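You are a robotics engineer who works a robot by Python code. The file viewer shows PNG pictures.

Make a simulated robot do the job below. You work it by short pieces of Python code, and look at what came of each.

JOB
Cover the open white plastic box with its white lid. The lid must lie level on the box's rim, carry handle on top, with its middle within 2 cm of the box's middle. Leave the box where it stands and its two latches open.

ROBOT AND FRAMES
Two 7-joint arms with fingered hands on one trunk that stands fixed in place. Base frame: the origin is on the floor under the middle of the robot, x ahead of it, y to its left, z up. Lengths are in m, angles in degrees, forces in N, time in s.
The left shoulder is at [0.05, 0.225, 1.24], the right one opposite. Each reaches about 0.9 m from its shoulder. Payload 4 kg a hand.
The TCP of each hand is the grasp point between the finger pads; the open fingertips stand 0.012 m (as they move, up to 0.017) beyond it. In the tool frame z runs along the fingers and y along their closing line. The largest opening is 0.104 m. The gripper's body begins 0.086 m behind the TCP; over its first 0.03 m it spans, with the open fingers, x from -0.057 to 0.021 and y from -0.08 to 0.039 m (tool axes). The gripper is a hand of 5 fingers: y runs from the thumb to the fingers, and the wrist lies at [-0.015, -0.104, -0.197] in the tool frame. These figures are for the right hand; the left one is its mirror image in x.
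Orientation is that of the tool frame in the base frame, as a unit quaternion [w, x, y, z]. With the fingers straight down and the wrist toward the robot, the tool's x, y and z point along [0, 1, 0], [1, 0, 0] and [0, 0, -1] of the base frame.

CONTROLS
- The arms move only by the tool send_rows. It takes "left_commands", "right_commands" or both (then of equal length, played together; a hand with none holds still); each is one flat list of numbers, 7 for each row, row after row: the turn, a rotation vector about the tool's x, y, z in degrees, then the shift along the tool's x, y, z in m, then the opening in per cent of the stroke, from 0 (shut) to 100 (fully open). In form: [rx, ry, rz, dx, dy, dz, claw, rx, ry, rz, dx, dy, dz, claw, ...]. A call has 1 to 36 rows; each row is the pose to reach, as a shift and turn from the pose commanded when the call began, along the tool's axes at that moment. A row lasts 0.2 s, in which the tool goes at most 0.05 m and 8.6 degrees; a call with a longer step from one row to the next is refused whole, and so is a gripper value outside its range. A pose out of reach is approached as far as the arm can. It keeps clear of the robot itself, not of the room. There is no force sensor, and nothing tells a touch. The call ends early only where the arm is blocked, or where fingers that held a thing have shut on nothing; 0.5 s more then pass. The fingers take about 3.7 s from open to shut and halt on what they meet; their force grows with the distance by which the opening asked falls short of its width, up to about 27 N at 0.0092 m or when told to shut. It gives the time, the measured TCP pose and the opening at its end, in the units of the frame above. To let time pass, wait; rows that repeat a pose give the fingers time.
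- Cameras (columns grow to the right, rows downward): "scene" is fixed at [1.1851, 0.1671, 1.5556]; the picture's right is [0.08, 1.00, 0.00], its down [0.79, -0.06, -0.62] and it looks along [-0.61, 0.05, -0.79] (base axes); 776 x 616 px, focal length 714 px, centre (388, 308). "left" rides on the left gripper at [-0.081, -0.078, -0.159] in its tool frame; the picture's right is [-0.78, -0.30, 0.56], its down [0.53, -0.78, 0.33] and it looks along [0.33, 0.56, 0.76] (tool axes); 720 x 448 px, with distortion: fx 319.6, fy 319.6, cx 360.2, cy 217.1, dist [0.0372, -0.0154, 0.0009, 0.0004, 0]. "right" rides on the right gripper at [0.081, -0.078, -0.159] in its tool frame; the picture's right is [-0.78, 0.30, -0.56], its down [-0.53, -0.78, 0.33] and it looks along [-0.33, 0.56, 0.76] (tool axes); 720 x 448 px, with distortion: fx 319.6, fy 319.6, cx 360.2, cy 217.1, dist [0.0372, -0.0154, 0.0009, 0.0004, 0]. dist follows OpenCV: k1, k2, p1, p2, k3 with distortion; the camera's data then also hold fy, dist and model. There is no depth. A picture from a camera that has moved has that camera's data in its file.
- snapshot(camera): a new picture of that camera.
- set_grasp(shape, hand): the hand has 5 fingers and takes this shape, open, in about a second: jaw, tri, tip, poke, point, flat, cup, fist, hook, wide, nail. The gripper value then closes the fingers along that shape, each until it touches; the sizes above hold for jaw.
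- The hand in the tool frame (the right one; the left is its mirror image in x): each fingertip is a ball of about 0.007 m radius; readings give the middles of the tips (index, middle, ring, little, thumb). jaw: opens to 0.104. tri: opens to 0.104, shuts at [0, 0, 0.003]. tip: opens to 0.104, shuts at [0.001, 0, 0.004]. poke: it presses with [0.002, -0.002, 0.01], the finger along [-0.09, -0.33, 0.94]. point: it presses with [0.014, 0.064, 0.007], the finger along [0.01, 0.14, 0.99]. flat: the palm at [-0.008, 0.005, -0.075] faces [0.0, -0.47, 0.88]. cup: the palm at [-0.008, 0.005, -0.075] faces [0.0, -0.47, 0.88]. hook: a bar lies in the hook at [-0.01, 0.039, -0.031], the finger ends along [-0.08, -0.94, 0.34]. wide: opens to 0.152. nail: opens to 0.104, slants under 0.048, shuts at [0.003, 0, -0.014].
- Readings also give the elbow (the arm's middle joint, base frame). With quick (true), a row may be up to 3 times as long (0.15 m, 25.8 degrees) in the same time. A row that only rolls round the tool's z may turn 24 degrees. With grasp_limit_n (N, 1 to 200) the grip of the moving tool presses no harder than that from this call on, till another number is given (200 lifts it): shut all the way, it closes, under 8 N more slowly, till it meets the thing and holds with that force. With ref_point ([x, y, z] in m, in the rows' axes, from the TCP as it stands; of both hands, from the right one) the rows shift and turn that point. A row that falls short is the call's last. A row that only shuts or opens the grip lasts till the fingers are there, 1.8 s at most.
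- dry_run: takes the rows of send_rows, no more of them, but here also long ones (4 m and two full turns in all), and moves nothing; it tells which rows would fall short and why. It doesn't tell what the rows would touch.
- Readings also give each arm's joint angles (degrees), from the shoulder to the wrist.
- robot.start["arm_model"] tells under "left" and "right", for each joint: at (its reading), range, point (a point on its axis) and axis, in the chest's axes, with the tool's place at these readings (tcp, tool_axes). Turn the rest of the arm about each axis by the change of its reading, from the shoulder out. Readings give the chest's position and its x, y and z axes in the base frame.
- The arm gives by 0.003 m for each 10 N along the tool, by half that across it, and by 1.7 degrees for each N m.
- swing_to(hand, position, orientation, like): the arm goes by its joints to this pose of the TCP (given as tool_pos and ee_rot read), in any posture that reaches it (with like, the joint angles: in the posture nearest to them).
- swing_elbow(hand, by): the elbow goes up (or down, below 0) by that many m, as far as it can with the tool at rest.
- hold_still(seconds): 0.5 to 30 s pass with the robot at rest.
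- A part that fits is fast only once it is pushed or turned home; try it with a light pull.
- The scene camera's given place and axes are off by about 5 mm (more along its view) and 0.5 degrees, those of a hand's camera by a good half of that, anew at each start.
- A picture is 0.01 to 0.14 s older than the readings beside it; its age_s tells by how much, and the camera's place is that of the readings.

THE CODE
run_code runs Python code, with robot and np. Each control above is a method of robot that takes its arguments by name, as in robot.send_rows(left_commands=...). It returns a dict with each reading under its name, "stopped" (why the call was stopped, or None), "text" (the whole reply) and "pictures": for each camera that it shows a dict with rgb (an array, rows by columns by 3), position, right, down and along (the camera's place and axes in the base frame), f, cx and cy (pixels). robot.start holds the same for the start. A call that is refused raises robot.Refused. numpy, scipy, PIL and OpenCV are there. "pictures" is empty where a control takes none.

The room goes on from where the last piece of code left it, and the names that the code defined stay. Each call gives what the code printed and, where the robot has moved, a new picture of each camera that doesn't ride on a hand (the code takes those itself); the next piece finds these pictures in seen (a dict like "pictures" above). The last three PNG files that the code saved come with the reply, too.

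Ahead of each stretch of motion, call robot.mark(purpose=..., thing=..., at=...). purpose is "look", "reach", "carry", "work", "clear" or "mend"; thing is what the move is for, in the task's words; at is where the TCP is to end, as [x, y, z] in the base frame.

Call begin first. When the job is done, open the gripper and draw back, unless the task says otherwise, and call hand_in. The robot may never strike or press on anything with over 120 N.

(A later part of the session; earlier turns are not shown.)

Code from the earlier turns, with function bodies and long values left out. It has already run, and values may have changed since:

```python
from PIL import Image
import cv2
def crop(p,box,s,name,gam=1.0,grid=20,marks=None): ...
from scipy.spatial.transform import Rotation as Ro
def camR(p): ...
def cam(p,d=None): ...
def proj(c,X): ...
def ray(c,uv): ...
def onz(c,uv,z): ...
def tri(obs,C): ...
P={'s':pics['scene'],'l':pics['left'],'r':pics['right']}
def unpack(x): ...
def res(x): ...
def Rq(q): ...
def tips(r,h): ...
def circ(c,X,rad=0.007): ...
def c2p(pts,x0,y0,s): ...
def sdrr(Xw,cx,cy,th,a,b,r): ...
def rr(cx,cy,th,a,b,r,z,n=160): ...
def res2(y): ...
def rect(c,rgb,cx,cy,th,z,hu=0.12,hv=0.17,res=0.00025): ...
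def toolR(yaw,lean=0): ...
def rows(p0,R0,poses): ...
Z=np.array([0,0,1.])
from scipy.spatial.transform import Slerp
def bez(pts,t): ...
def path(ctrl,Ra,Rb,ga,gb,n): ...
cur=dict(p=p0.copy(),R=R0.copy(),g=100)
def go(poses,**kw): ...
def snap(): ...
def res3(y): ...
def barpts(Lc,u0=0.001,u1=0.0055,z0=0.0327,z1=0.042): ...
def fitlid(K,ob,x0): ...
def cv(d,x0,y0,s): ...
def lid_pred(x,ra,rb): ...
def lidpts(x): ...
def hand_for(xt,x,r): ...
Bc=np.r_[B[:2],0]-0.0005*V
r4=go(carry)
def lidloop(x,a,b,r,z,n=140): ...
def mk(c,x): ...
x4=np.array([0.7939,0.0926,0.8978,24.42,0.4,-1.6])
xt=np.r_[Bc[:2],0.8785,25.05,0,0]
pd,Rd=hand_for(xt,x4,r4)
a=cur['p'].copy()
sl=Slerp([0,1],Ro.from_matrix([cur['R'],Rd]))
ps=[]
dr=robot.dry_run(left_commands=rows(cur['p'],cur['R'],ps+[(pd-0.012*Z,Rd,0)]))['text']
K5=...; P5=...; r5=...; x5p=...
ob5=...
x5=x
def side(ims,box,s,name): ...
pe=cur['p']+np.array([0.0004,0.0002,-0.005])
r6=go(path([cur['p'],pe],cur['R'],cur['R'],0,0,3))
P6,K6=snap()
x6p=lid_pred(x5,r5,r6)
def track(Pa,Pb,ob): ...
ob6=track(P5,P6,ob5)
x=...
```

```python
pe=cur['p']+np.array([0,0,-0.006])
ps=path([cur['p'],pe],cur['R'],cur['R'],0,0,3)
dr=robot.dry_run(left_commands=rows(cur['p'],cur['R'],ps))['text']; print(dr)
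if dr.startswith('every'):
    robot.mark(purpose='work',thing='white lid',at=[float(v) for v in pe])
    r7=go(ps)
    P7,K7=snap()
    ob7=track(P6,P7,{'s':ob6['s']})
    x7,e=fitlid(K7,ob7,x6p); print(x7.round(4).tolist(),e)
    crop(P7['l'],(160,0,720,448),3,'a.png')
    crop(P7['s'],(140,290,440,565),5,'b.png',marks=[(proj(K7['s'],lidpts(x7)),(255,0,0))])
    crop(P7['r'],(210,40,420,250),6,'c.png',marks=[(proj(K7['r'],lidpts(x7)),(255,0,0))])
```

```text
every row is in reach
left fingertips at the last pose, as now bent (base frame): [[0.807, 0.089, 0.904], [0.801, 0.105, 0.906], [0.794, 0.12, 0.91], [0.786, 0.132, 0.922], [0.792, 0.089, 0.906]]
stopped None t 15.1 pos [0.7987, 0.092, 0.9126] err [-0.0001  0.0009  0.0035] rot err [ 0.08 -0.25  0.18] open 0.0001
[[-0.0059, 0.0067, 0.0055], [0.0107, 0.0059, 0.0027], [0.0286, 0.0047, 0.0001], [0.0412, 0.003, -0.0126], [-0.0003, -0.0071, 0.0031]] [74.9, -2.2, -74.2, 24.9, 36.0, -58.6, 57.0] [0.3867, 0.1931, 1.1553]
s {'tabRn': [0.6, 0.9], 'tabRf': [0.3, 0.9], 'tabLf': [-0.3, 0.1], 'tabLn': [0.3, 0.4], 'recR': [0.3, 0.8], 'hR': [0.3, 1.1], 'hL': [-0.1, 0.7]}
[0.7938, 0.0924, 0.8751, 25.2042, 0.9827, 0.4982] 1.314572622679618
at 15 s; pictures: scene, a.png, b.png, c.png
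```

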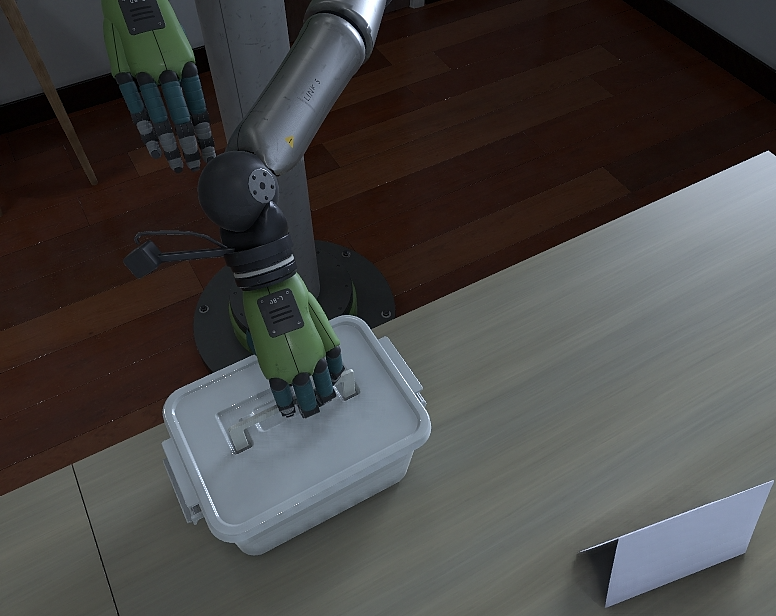

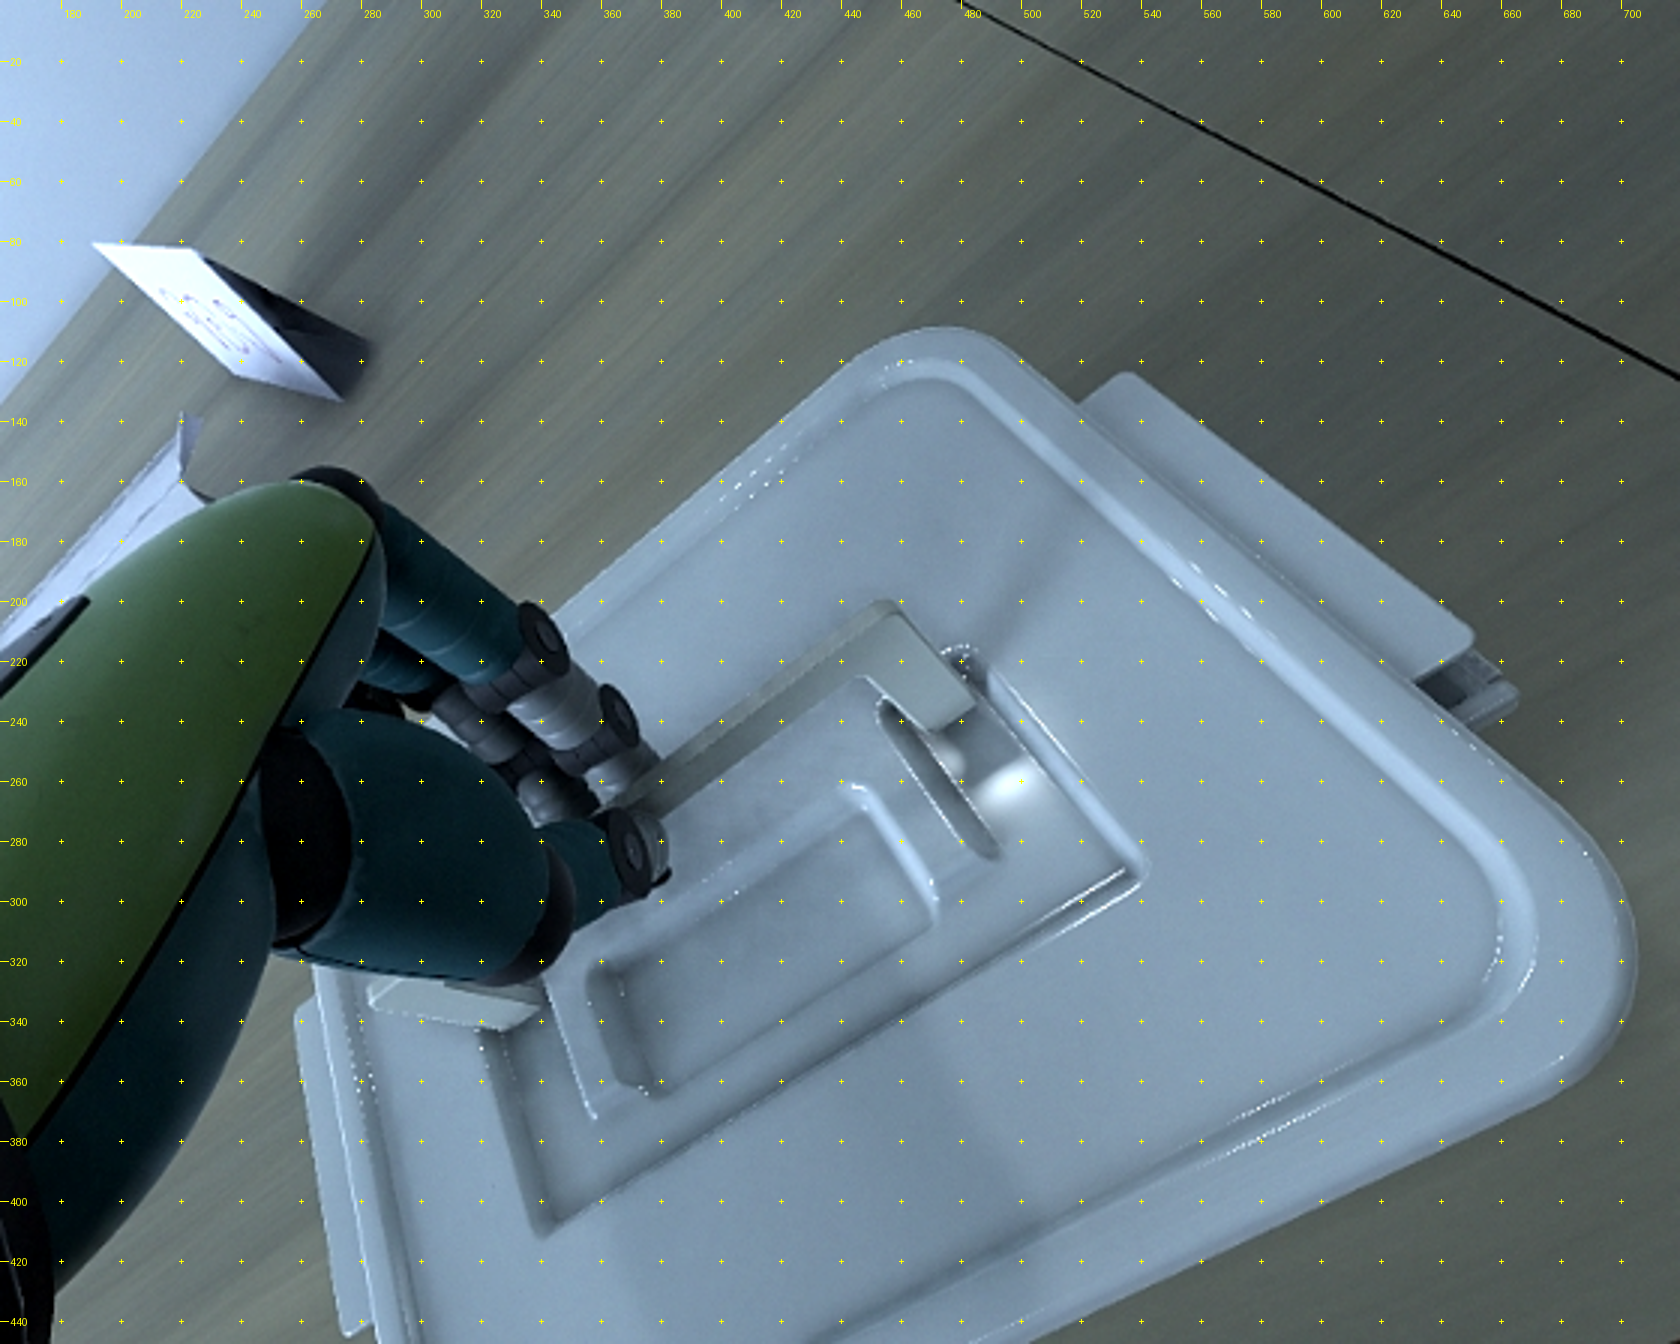

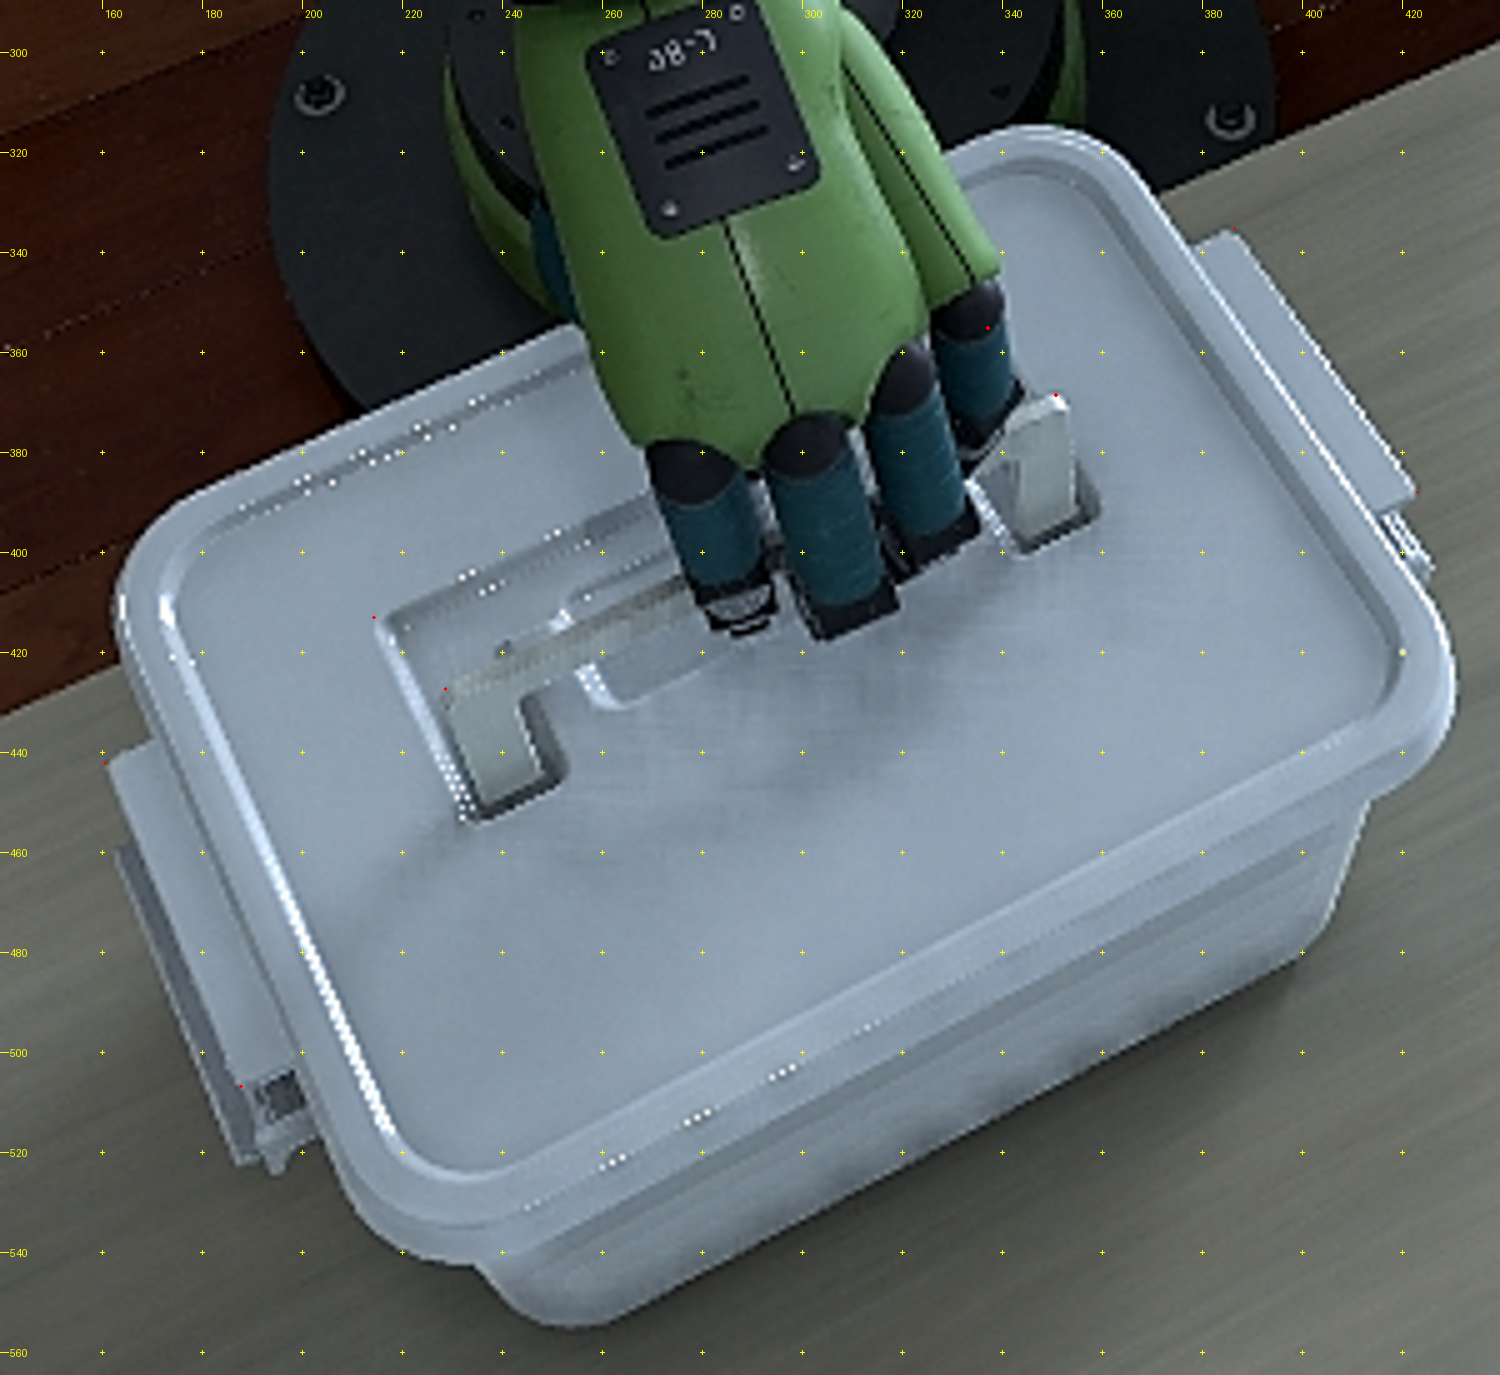

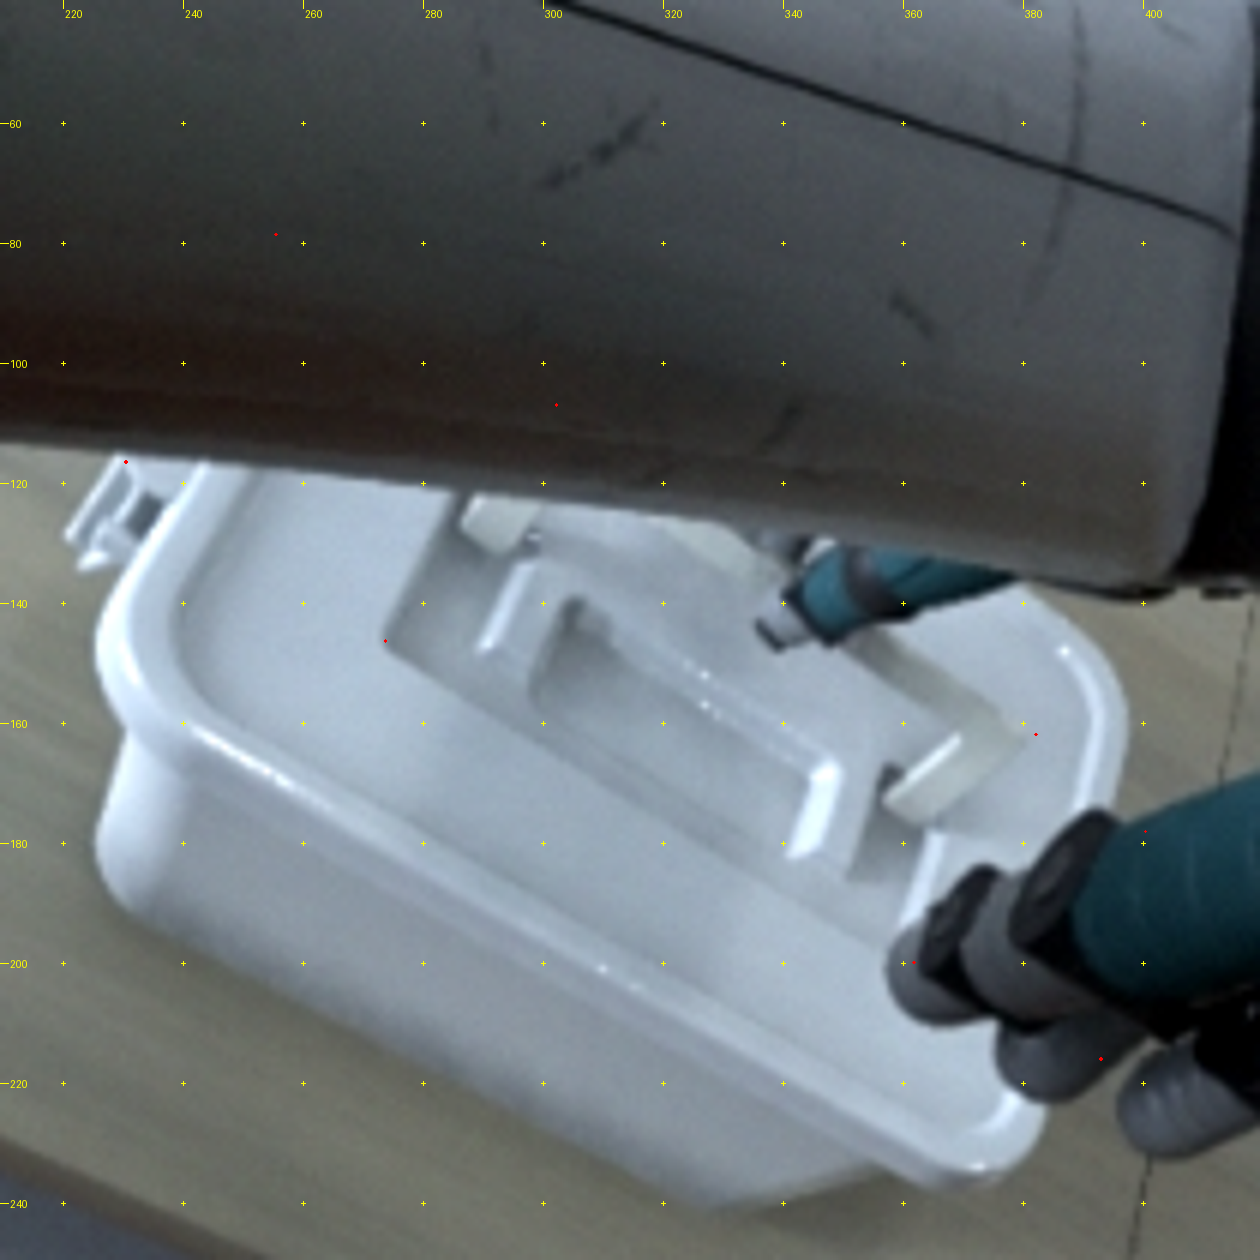

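```python
a=cur['p']+0.003*Z; R_=cur['R']
end=np.array([0.66,0.29,1.07])
ps=[(a,R_,6),(a,R_,30)]+path([a,a+0.14*Z,end],R_,R_,30,90,12)
dr=robot.dry_run(left_commands=rows(cur['p'],cur['R'],ps))['text']; print(dr)
if dr.startswith('every'):
    robot.mark(purpose='clear',thing='white lid',at=[float(v) for v in end])
    r8=go(ps)
    P8,K8=snap()
    crop(P8['l'],(360,0,720,260),4,'a.png',marks=[(proj(K8['l'],lidpts(x7)),(255,0,0))])
    crop(P8['s'],(140,290,440,565),5,'b.png',marks=[(proj(K8['s'],lidpts(x7)),(255,0,0))])
    crop(P8['r'],(210,40,420,250),6,'c.png',marks=[(proj(K8['r'],lidpts(x7)),(255,0,0))])
```

```text
every row is in reach
left fingertips at the last pose, as now bent (base frame): [[0.669, 0.288, 1.065], [0.662, 0.303, 1.068], [0.655, 0.319, 1.071], [0.648, 0.331, 1.083], [0.653, 0.288, 1.067]]
stopped None t 19.3 pos [0.6602, 0.2896, 1.0709] err [ 0.0002 -0.0004  0.0009] rot err [ 0.34 -0.29  0.27] open 0.0957
[[-0.0056, 0.0545, 0.0038], [0.0113, 0.0539, 0.0036], [0.0281, 0.0539, 0.0001], [0.043, 0.0524, -0.0167], [0.0007, -0.0555, 0.0032]] [79.3, 47.0, -70.4, 91.6, 48.3, -83.3, 60.5] [0.3013, 0.4656, 1.1989]
at 19 s; pictures: scene, a.png, b.png, c.png
```

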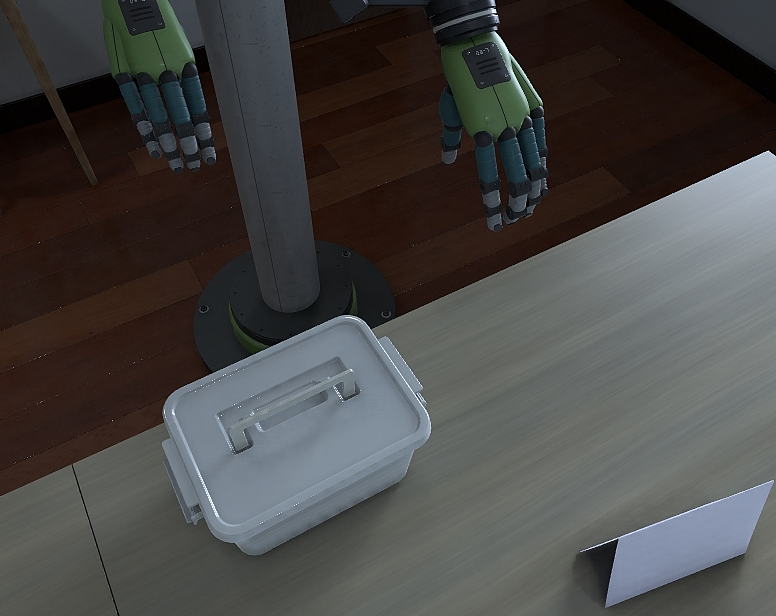

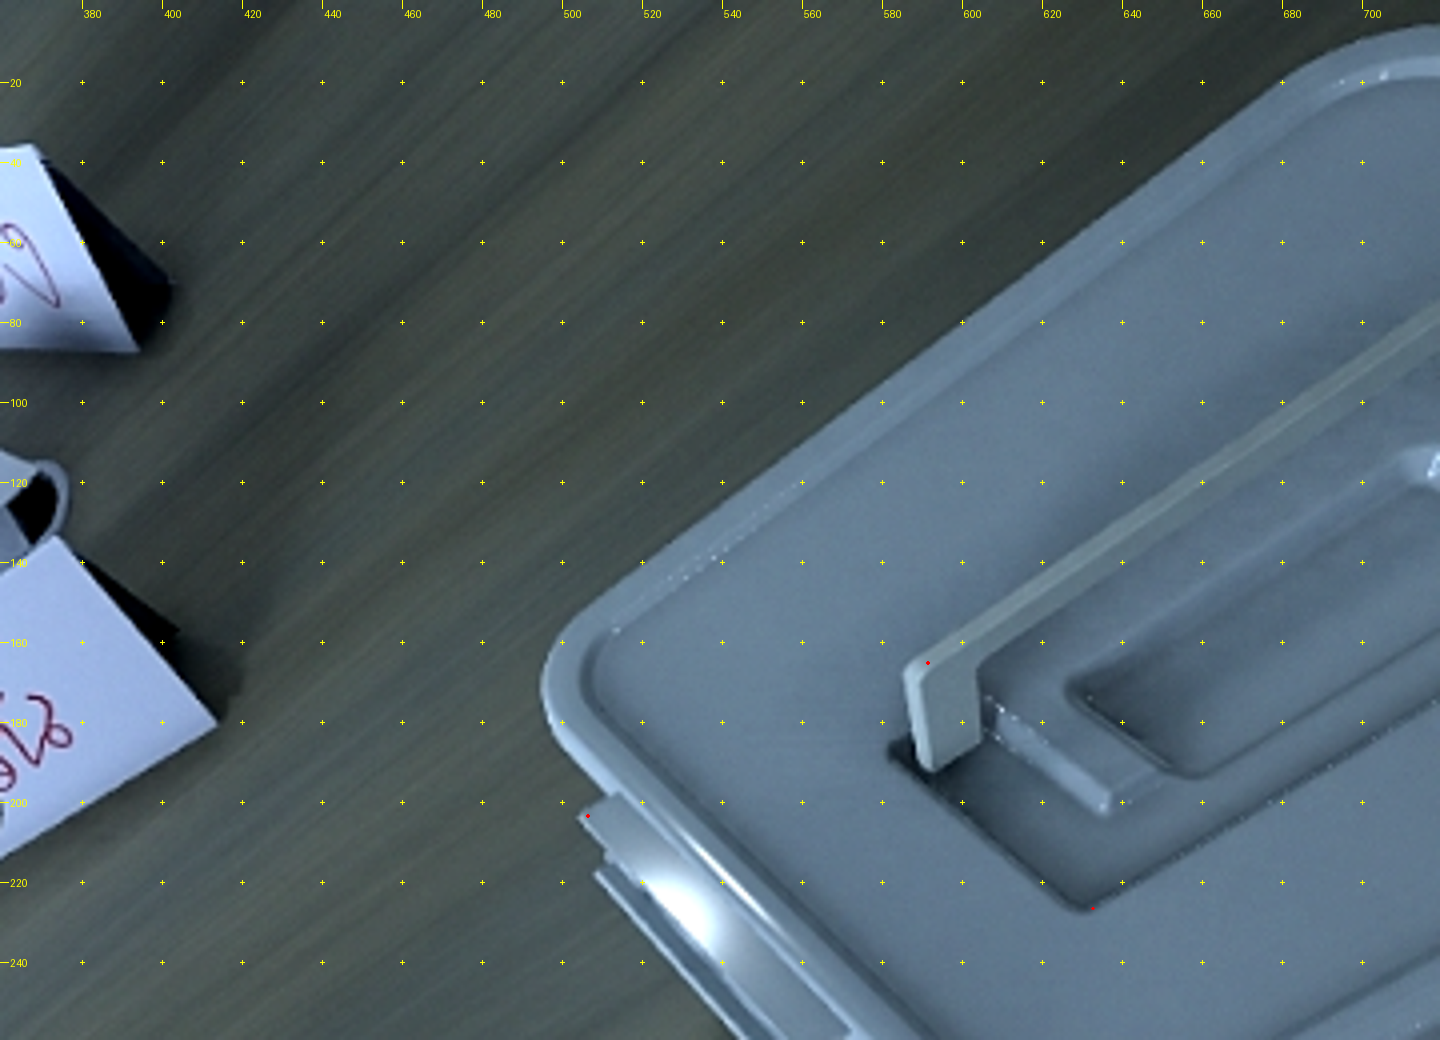

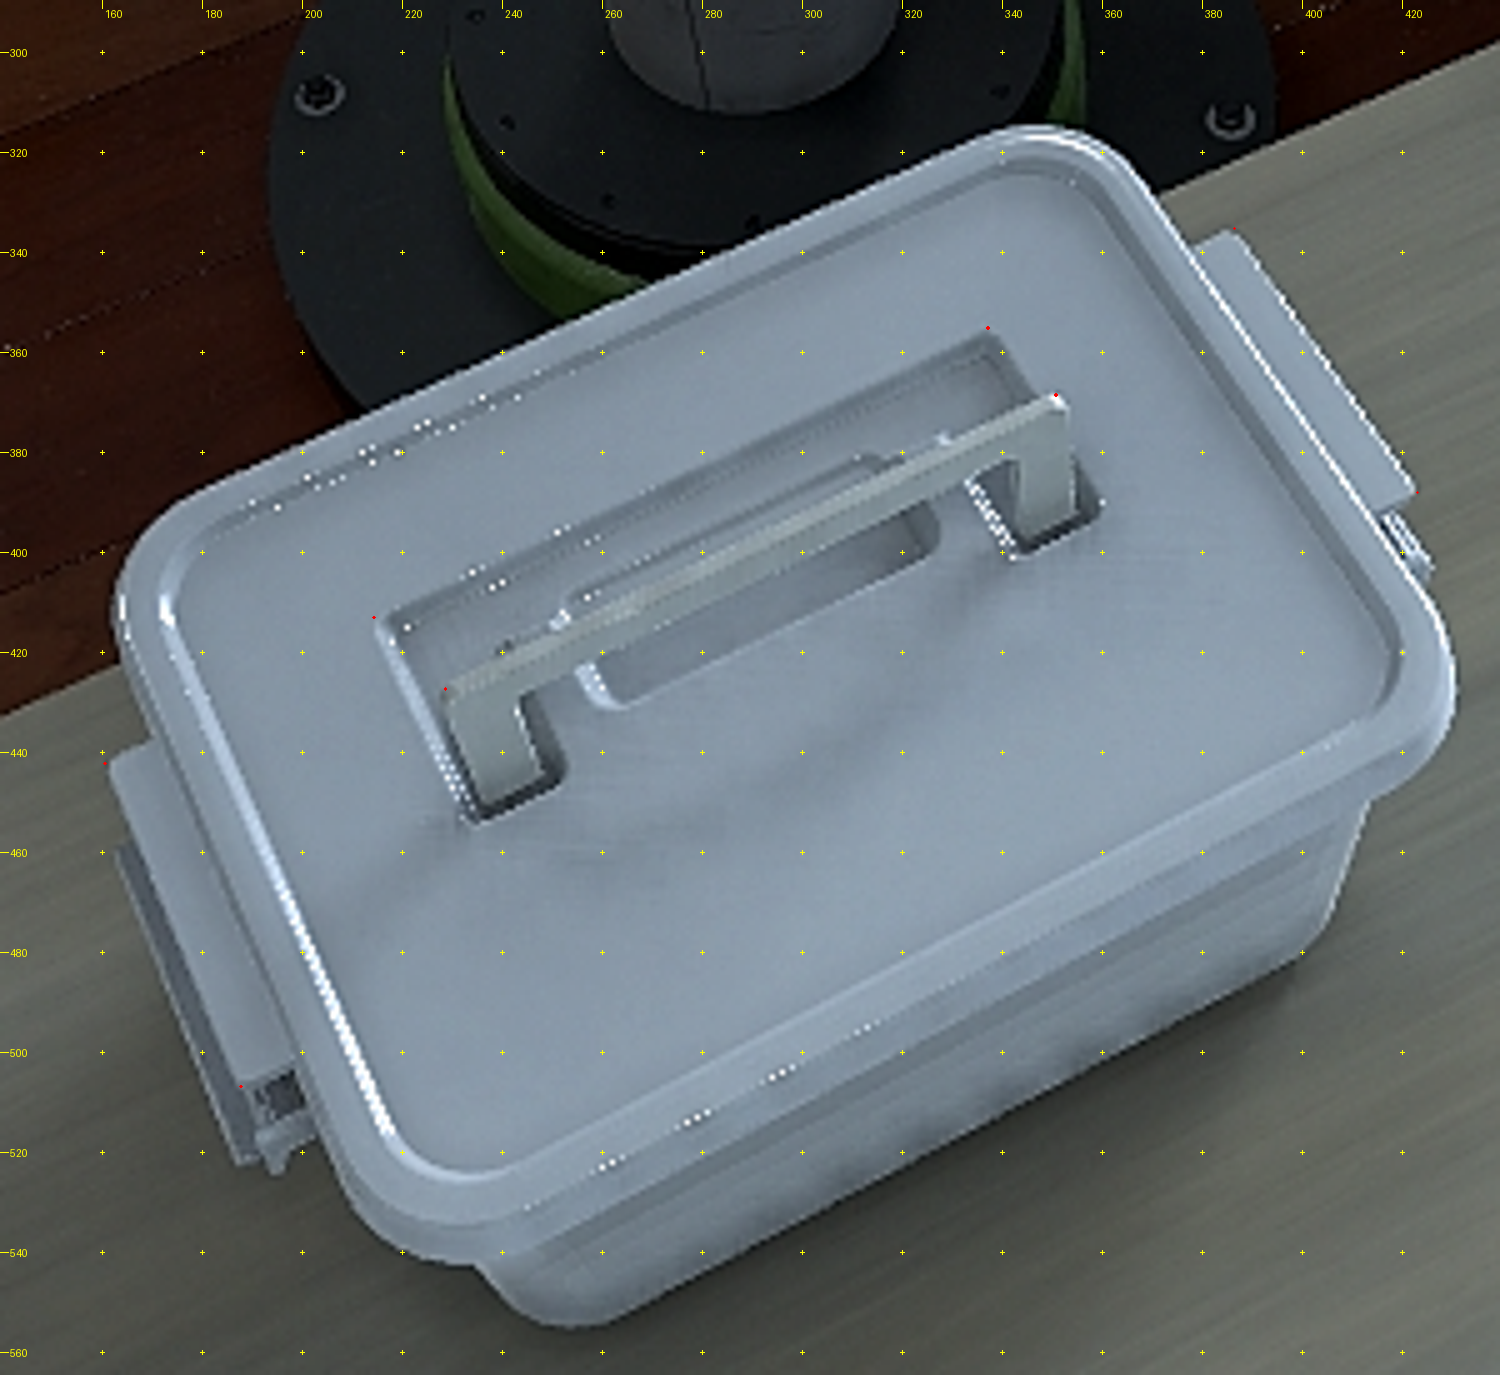

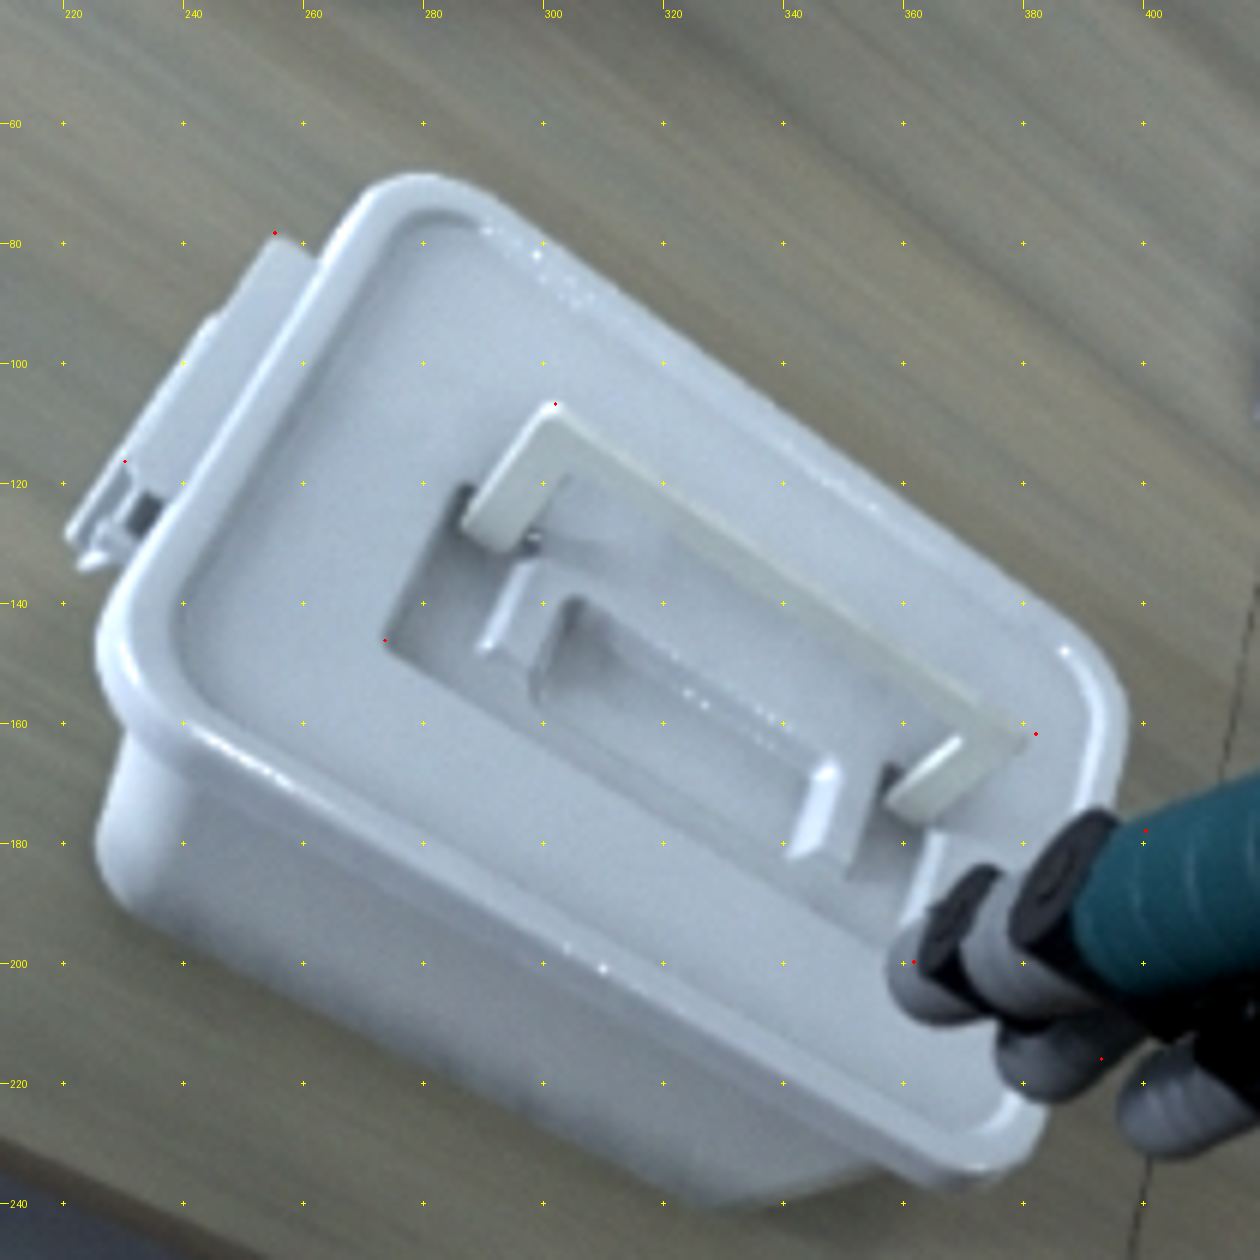

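```python
ob8={'l':cv(dict(tabLf=(576,818),hL=(910,660),recL=(1084,915)),360,0,4),
's':cv(dict(tabRn=(106,763),tabRf=(241,1089),tabLf=(1418,490),tabLn=(1233,229),recR=(373,618),recL=(990,330),hR=(443,691),hL=(1060,395)),140,290,5),
'r':cv(dict(recL=(382,645),hR=(1028,738),hL=(553,402),tabLf=(274,233),tabLn=(120,463)),210,40,6)}
for cs in ['sr','lsr']:
    x,e=fitlid(K8,{c:ob8[c] for c in cs},x7); print(cs,np.round(x,4).tolist(),e,'offset mm',1000*np.linalg.norm(x[:2]-Bc[:2]))
side([P['s']['rgb'],P8['s']['rgb']],(140,290,440,565),3,'a.png')
Image.fromarray(P8['l']['rgb']).resize((1440,896)).save('b.png')
```

```text
sr [0.7933, 0.0924, 0.8742, 25.1436, 0.8939, 0.713] 1.26162189119449 offset mm 0.6758696951252317
lsr [0.7934, 0.0926, 0.8743, 25.1197, 0.9441, 0.6825] 2.993269632140558 offset mm 0.5208216158594786
at 19 s; pictures: a.png, b.png
```

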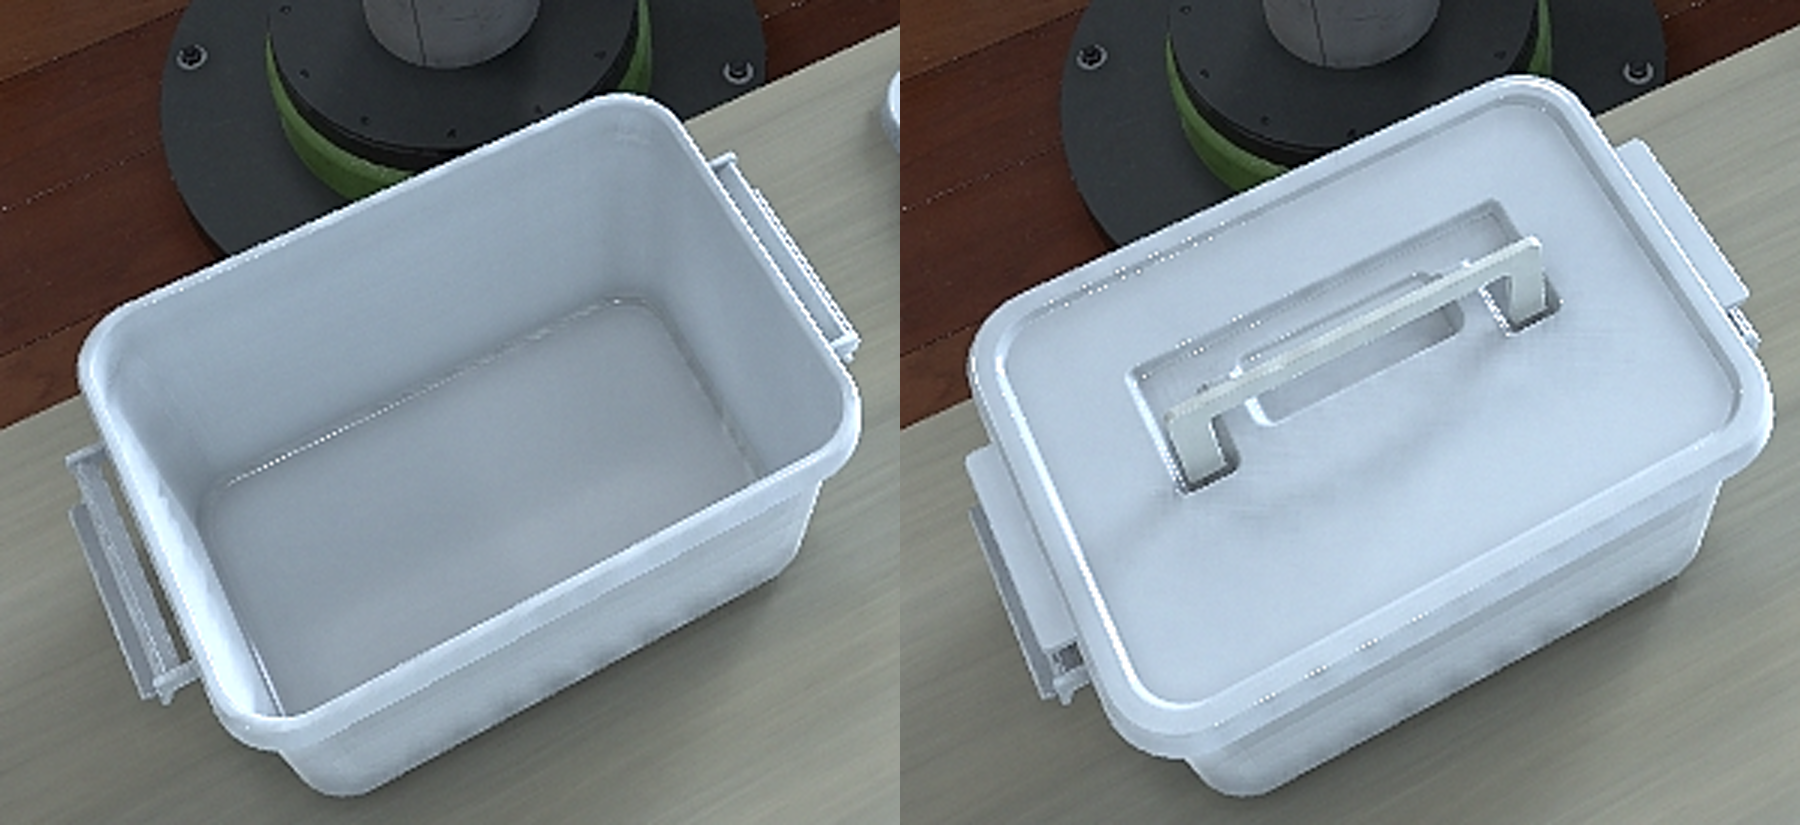

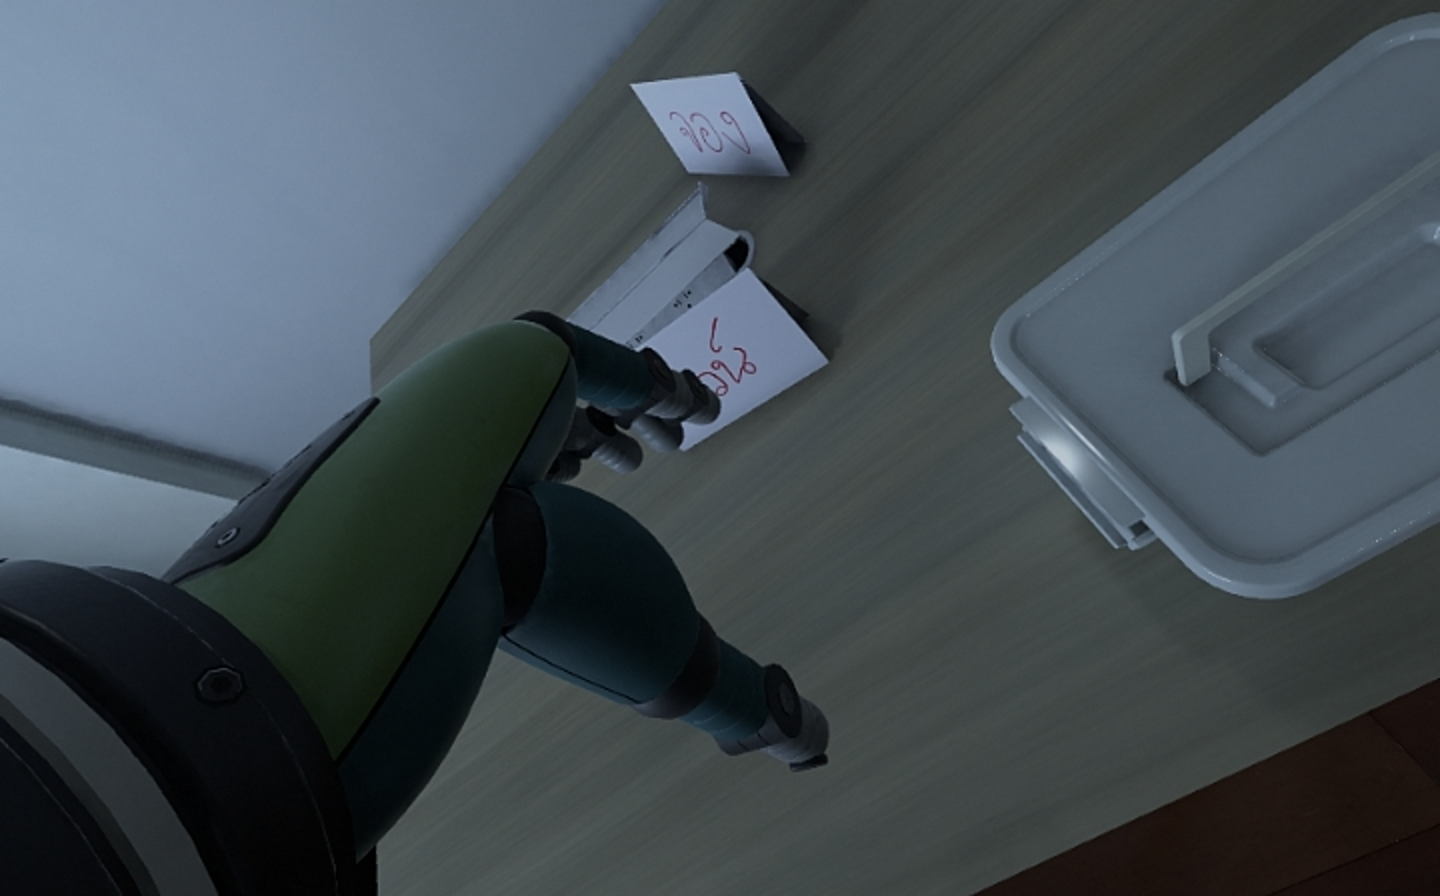

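Request:
hand_in()

```text
Handed in.
```

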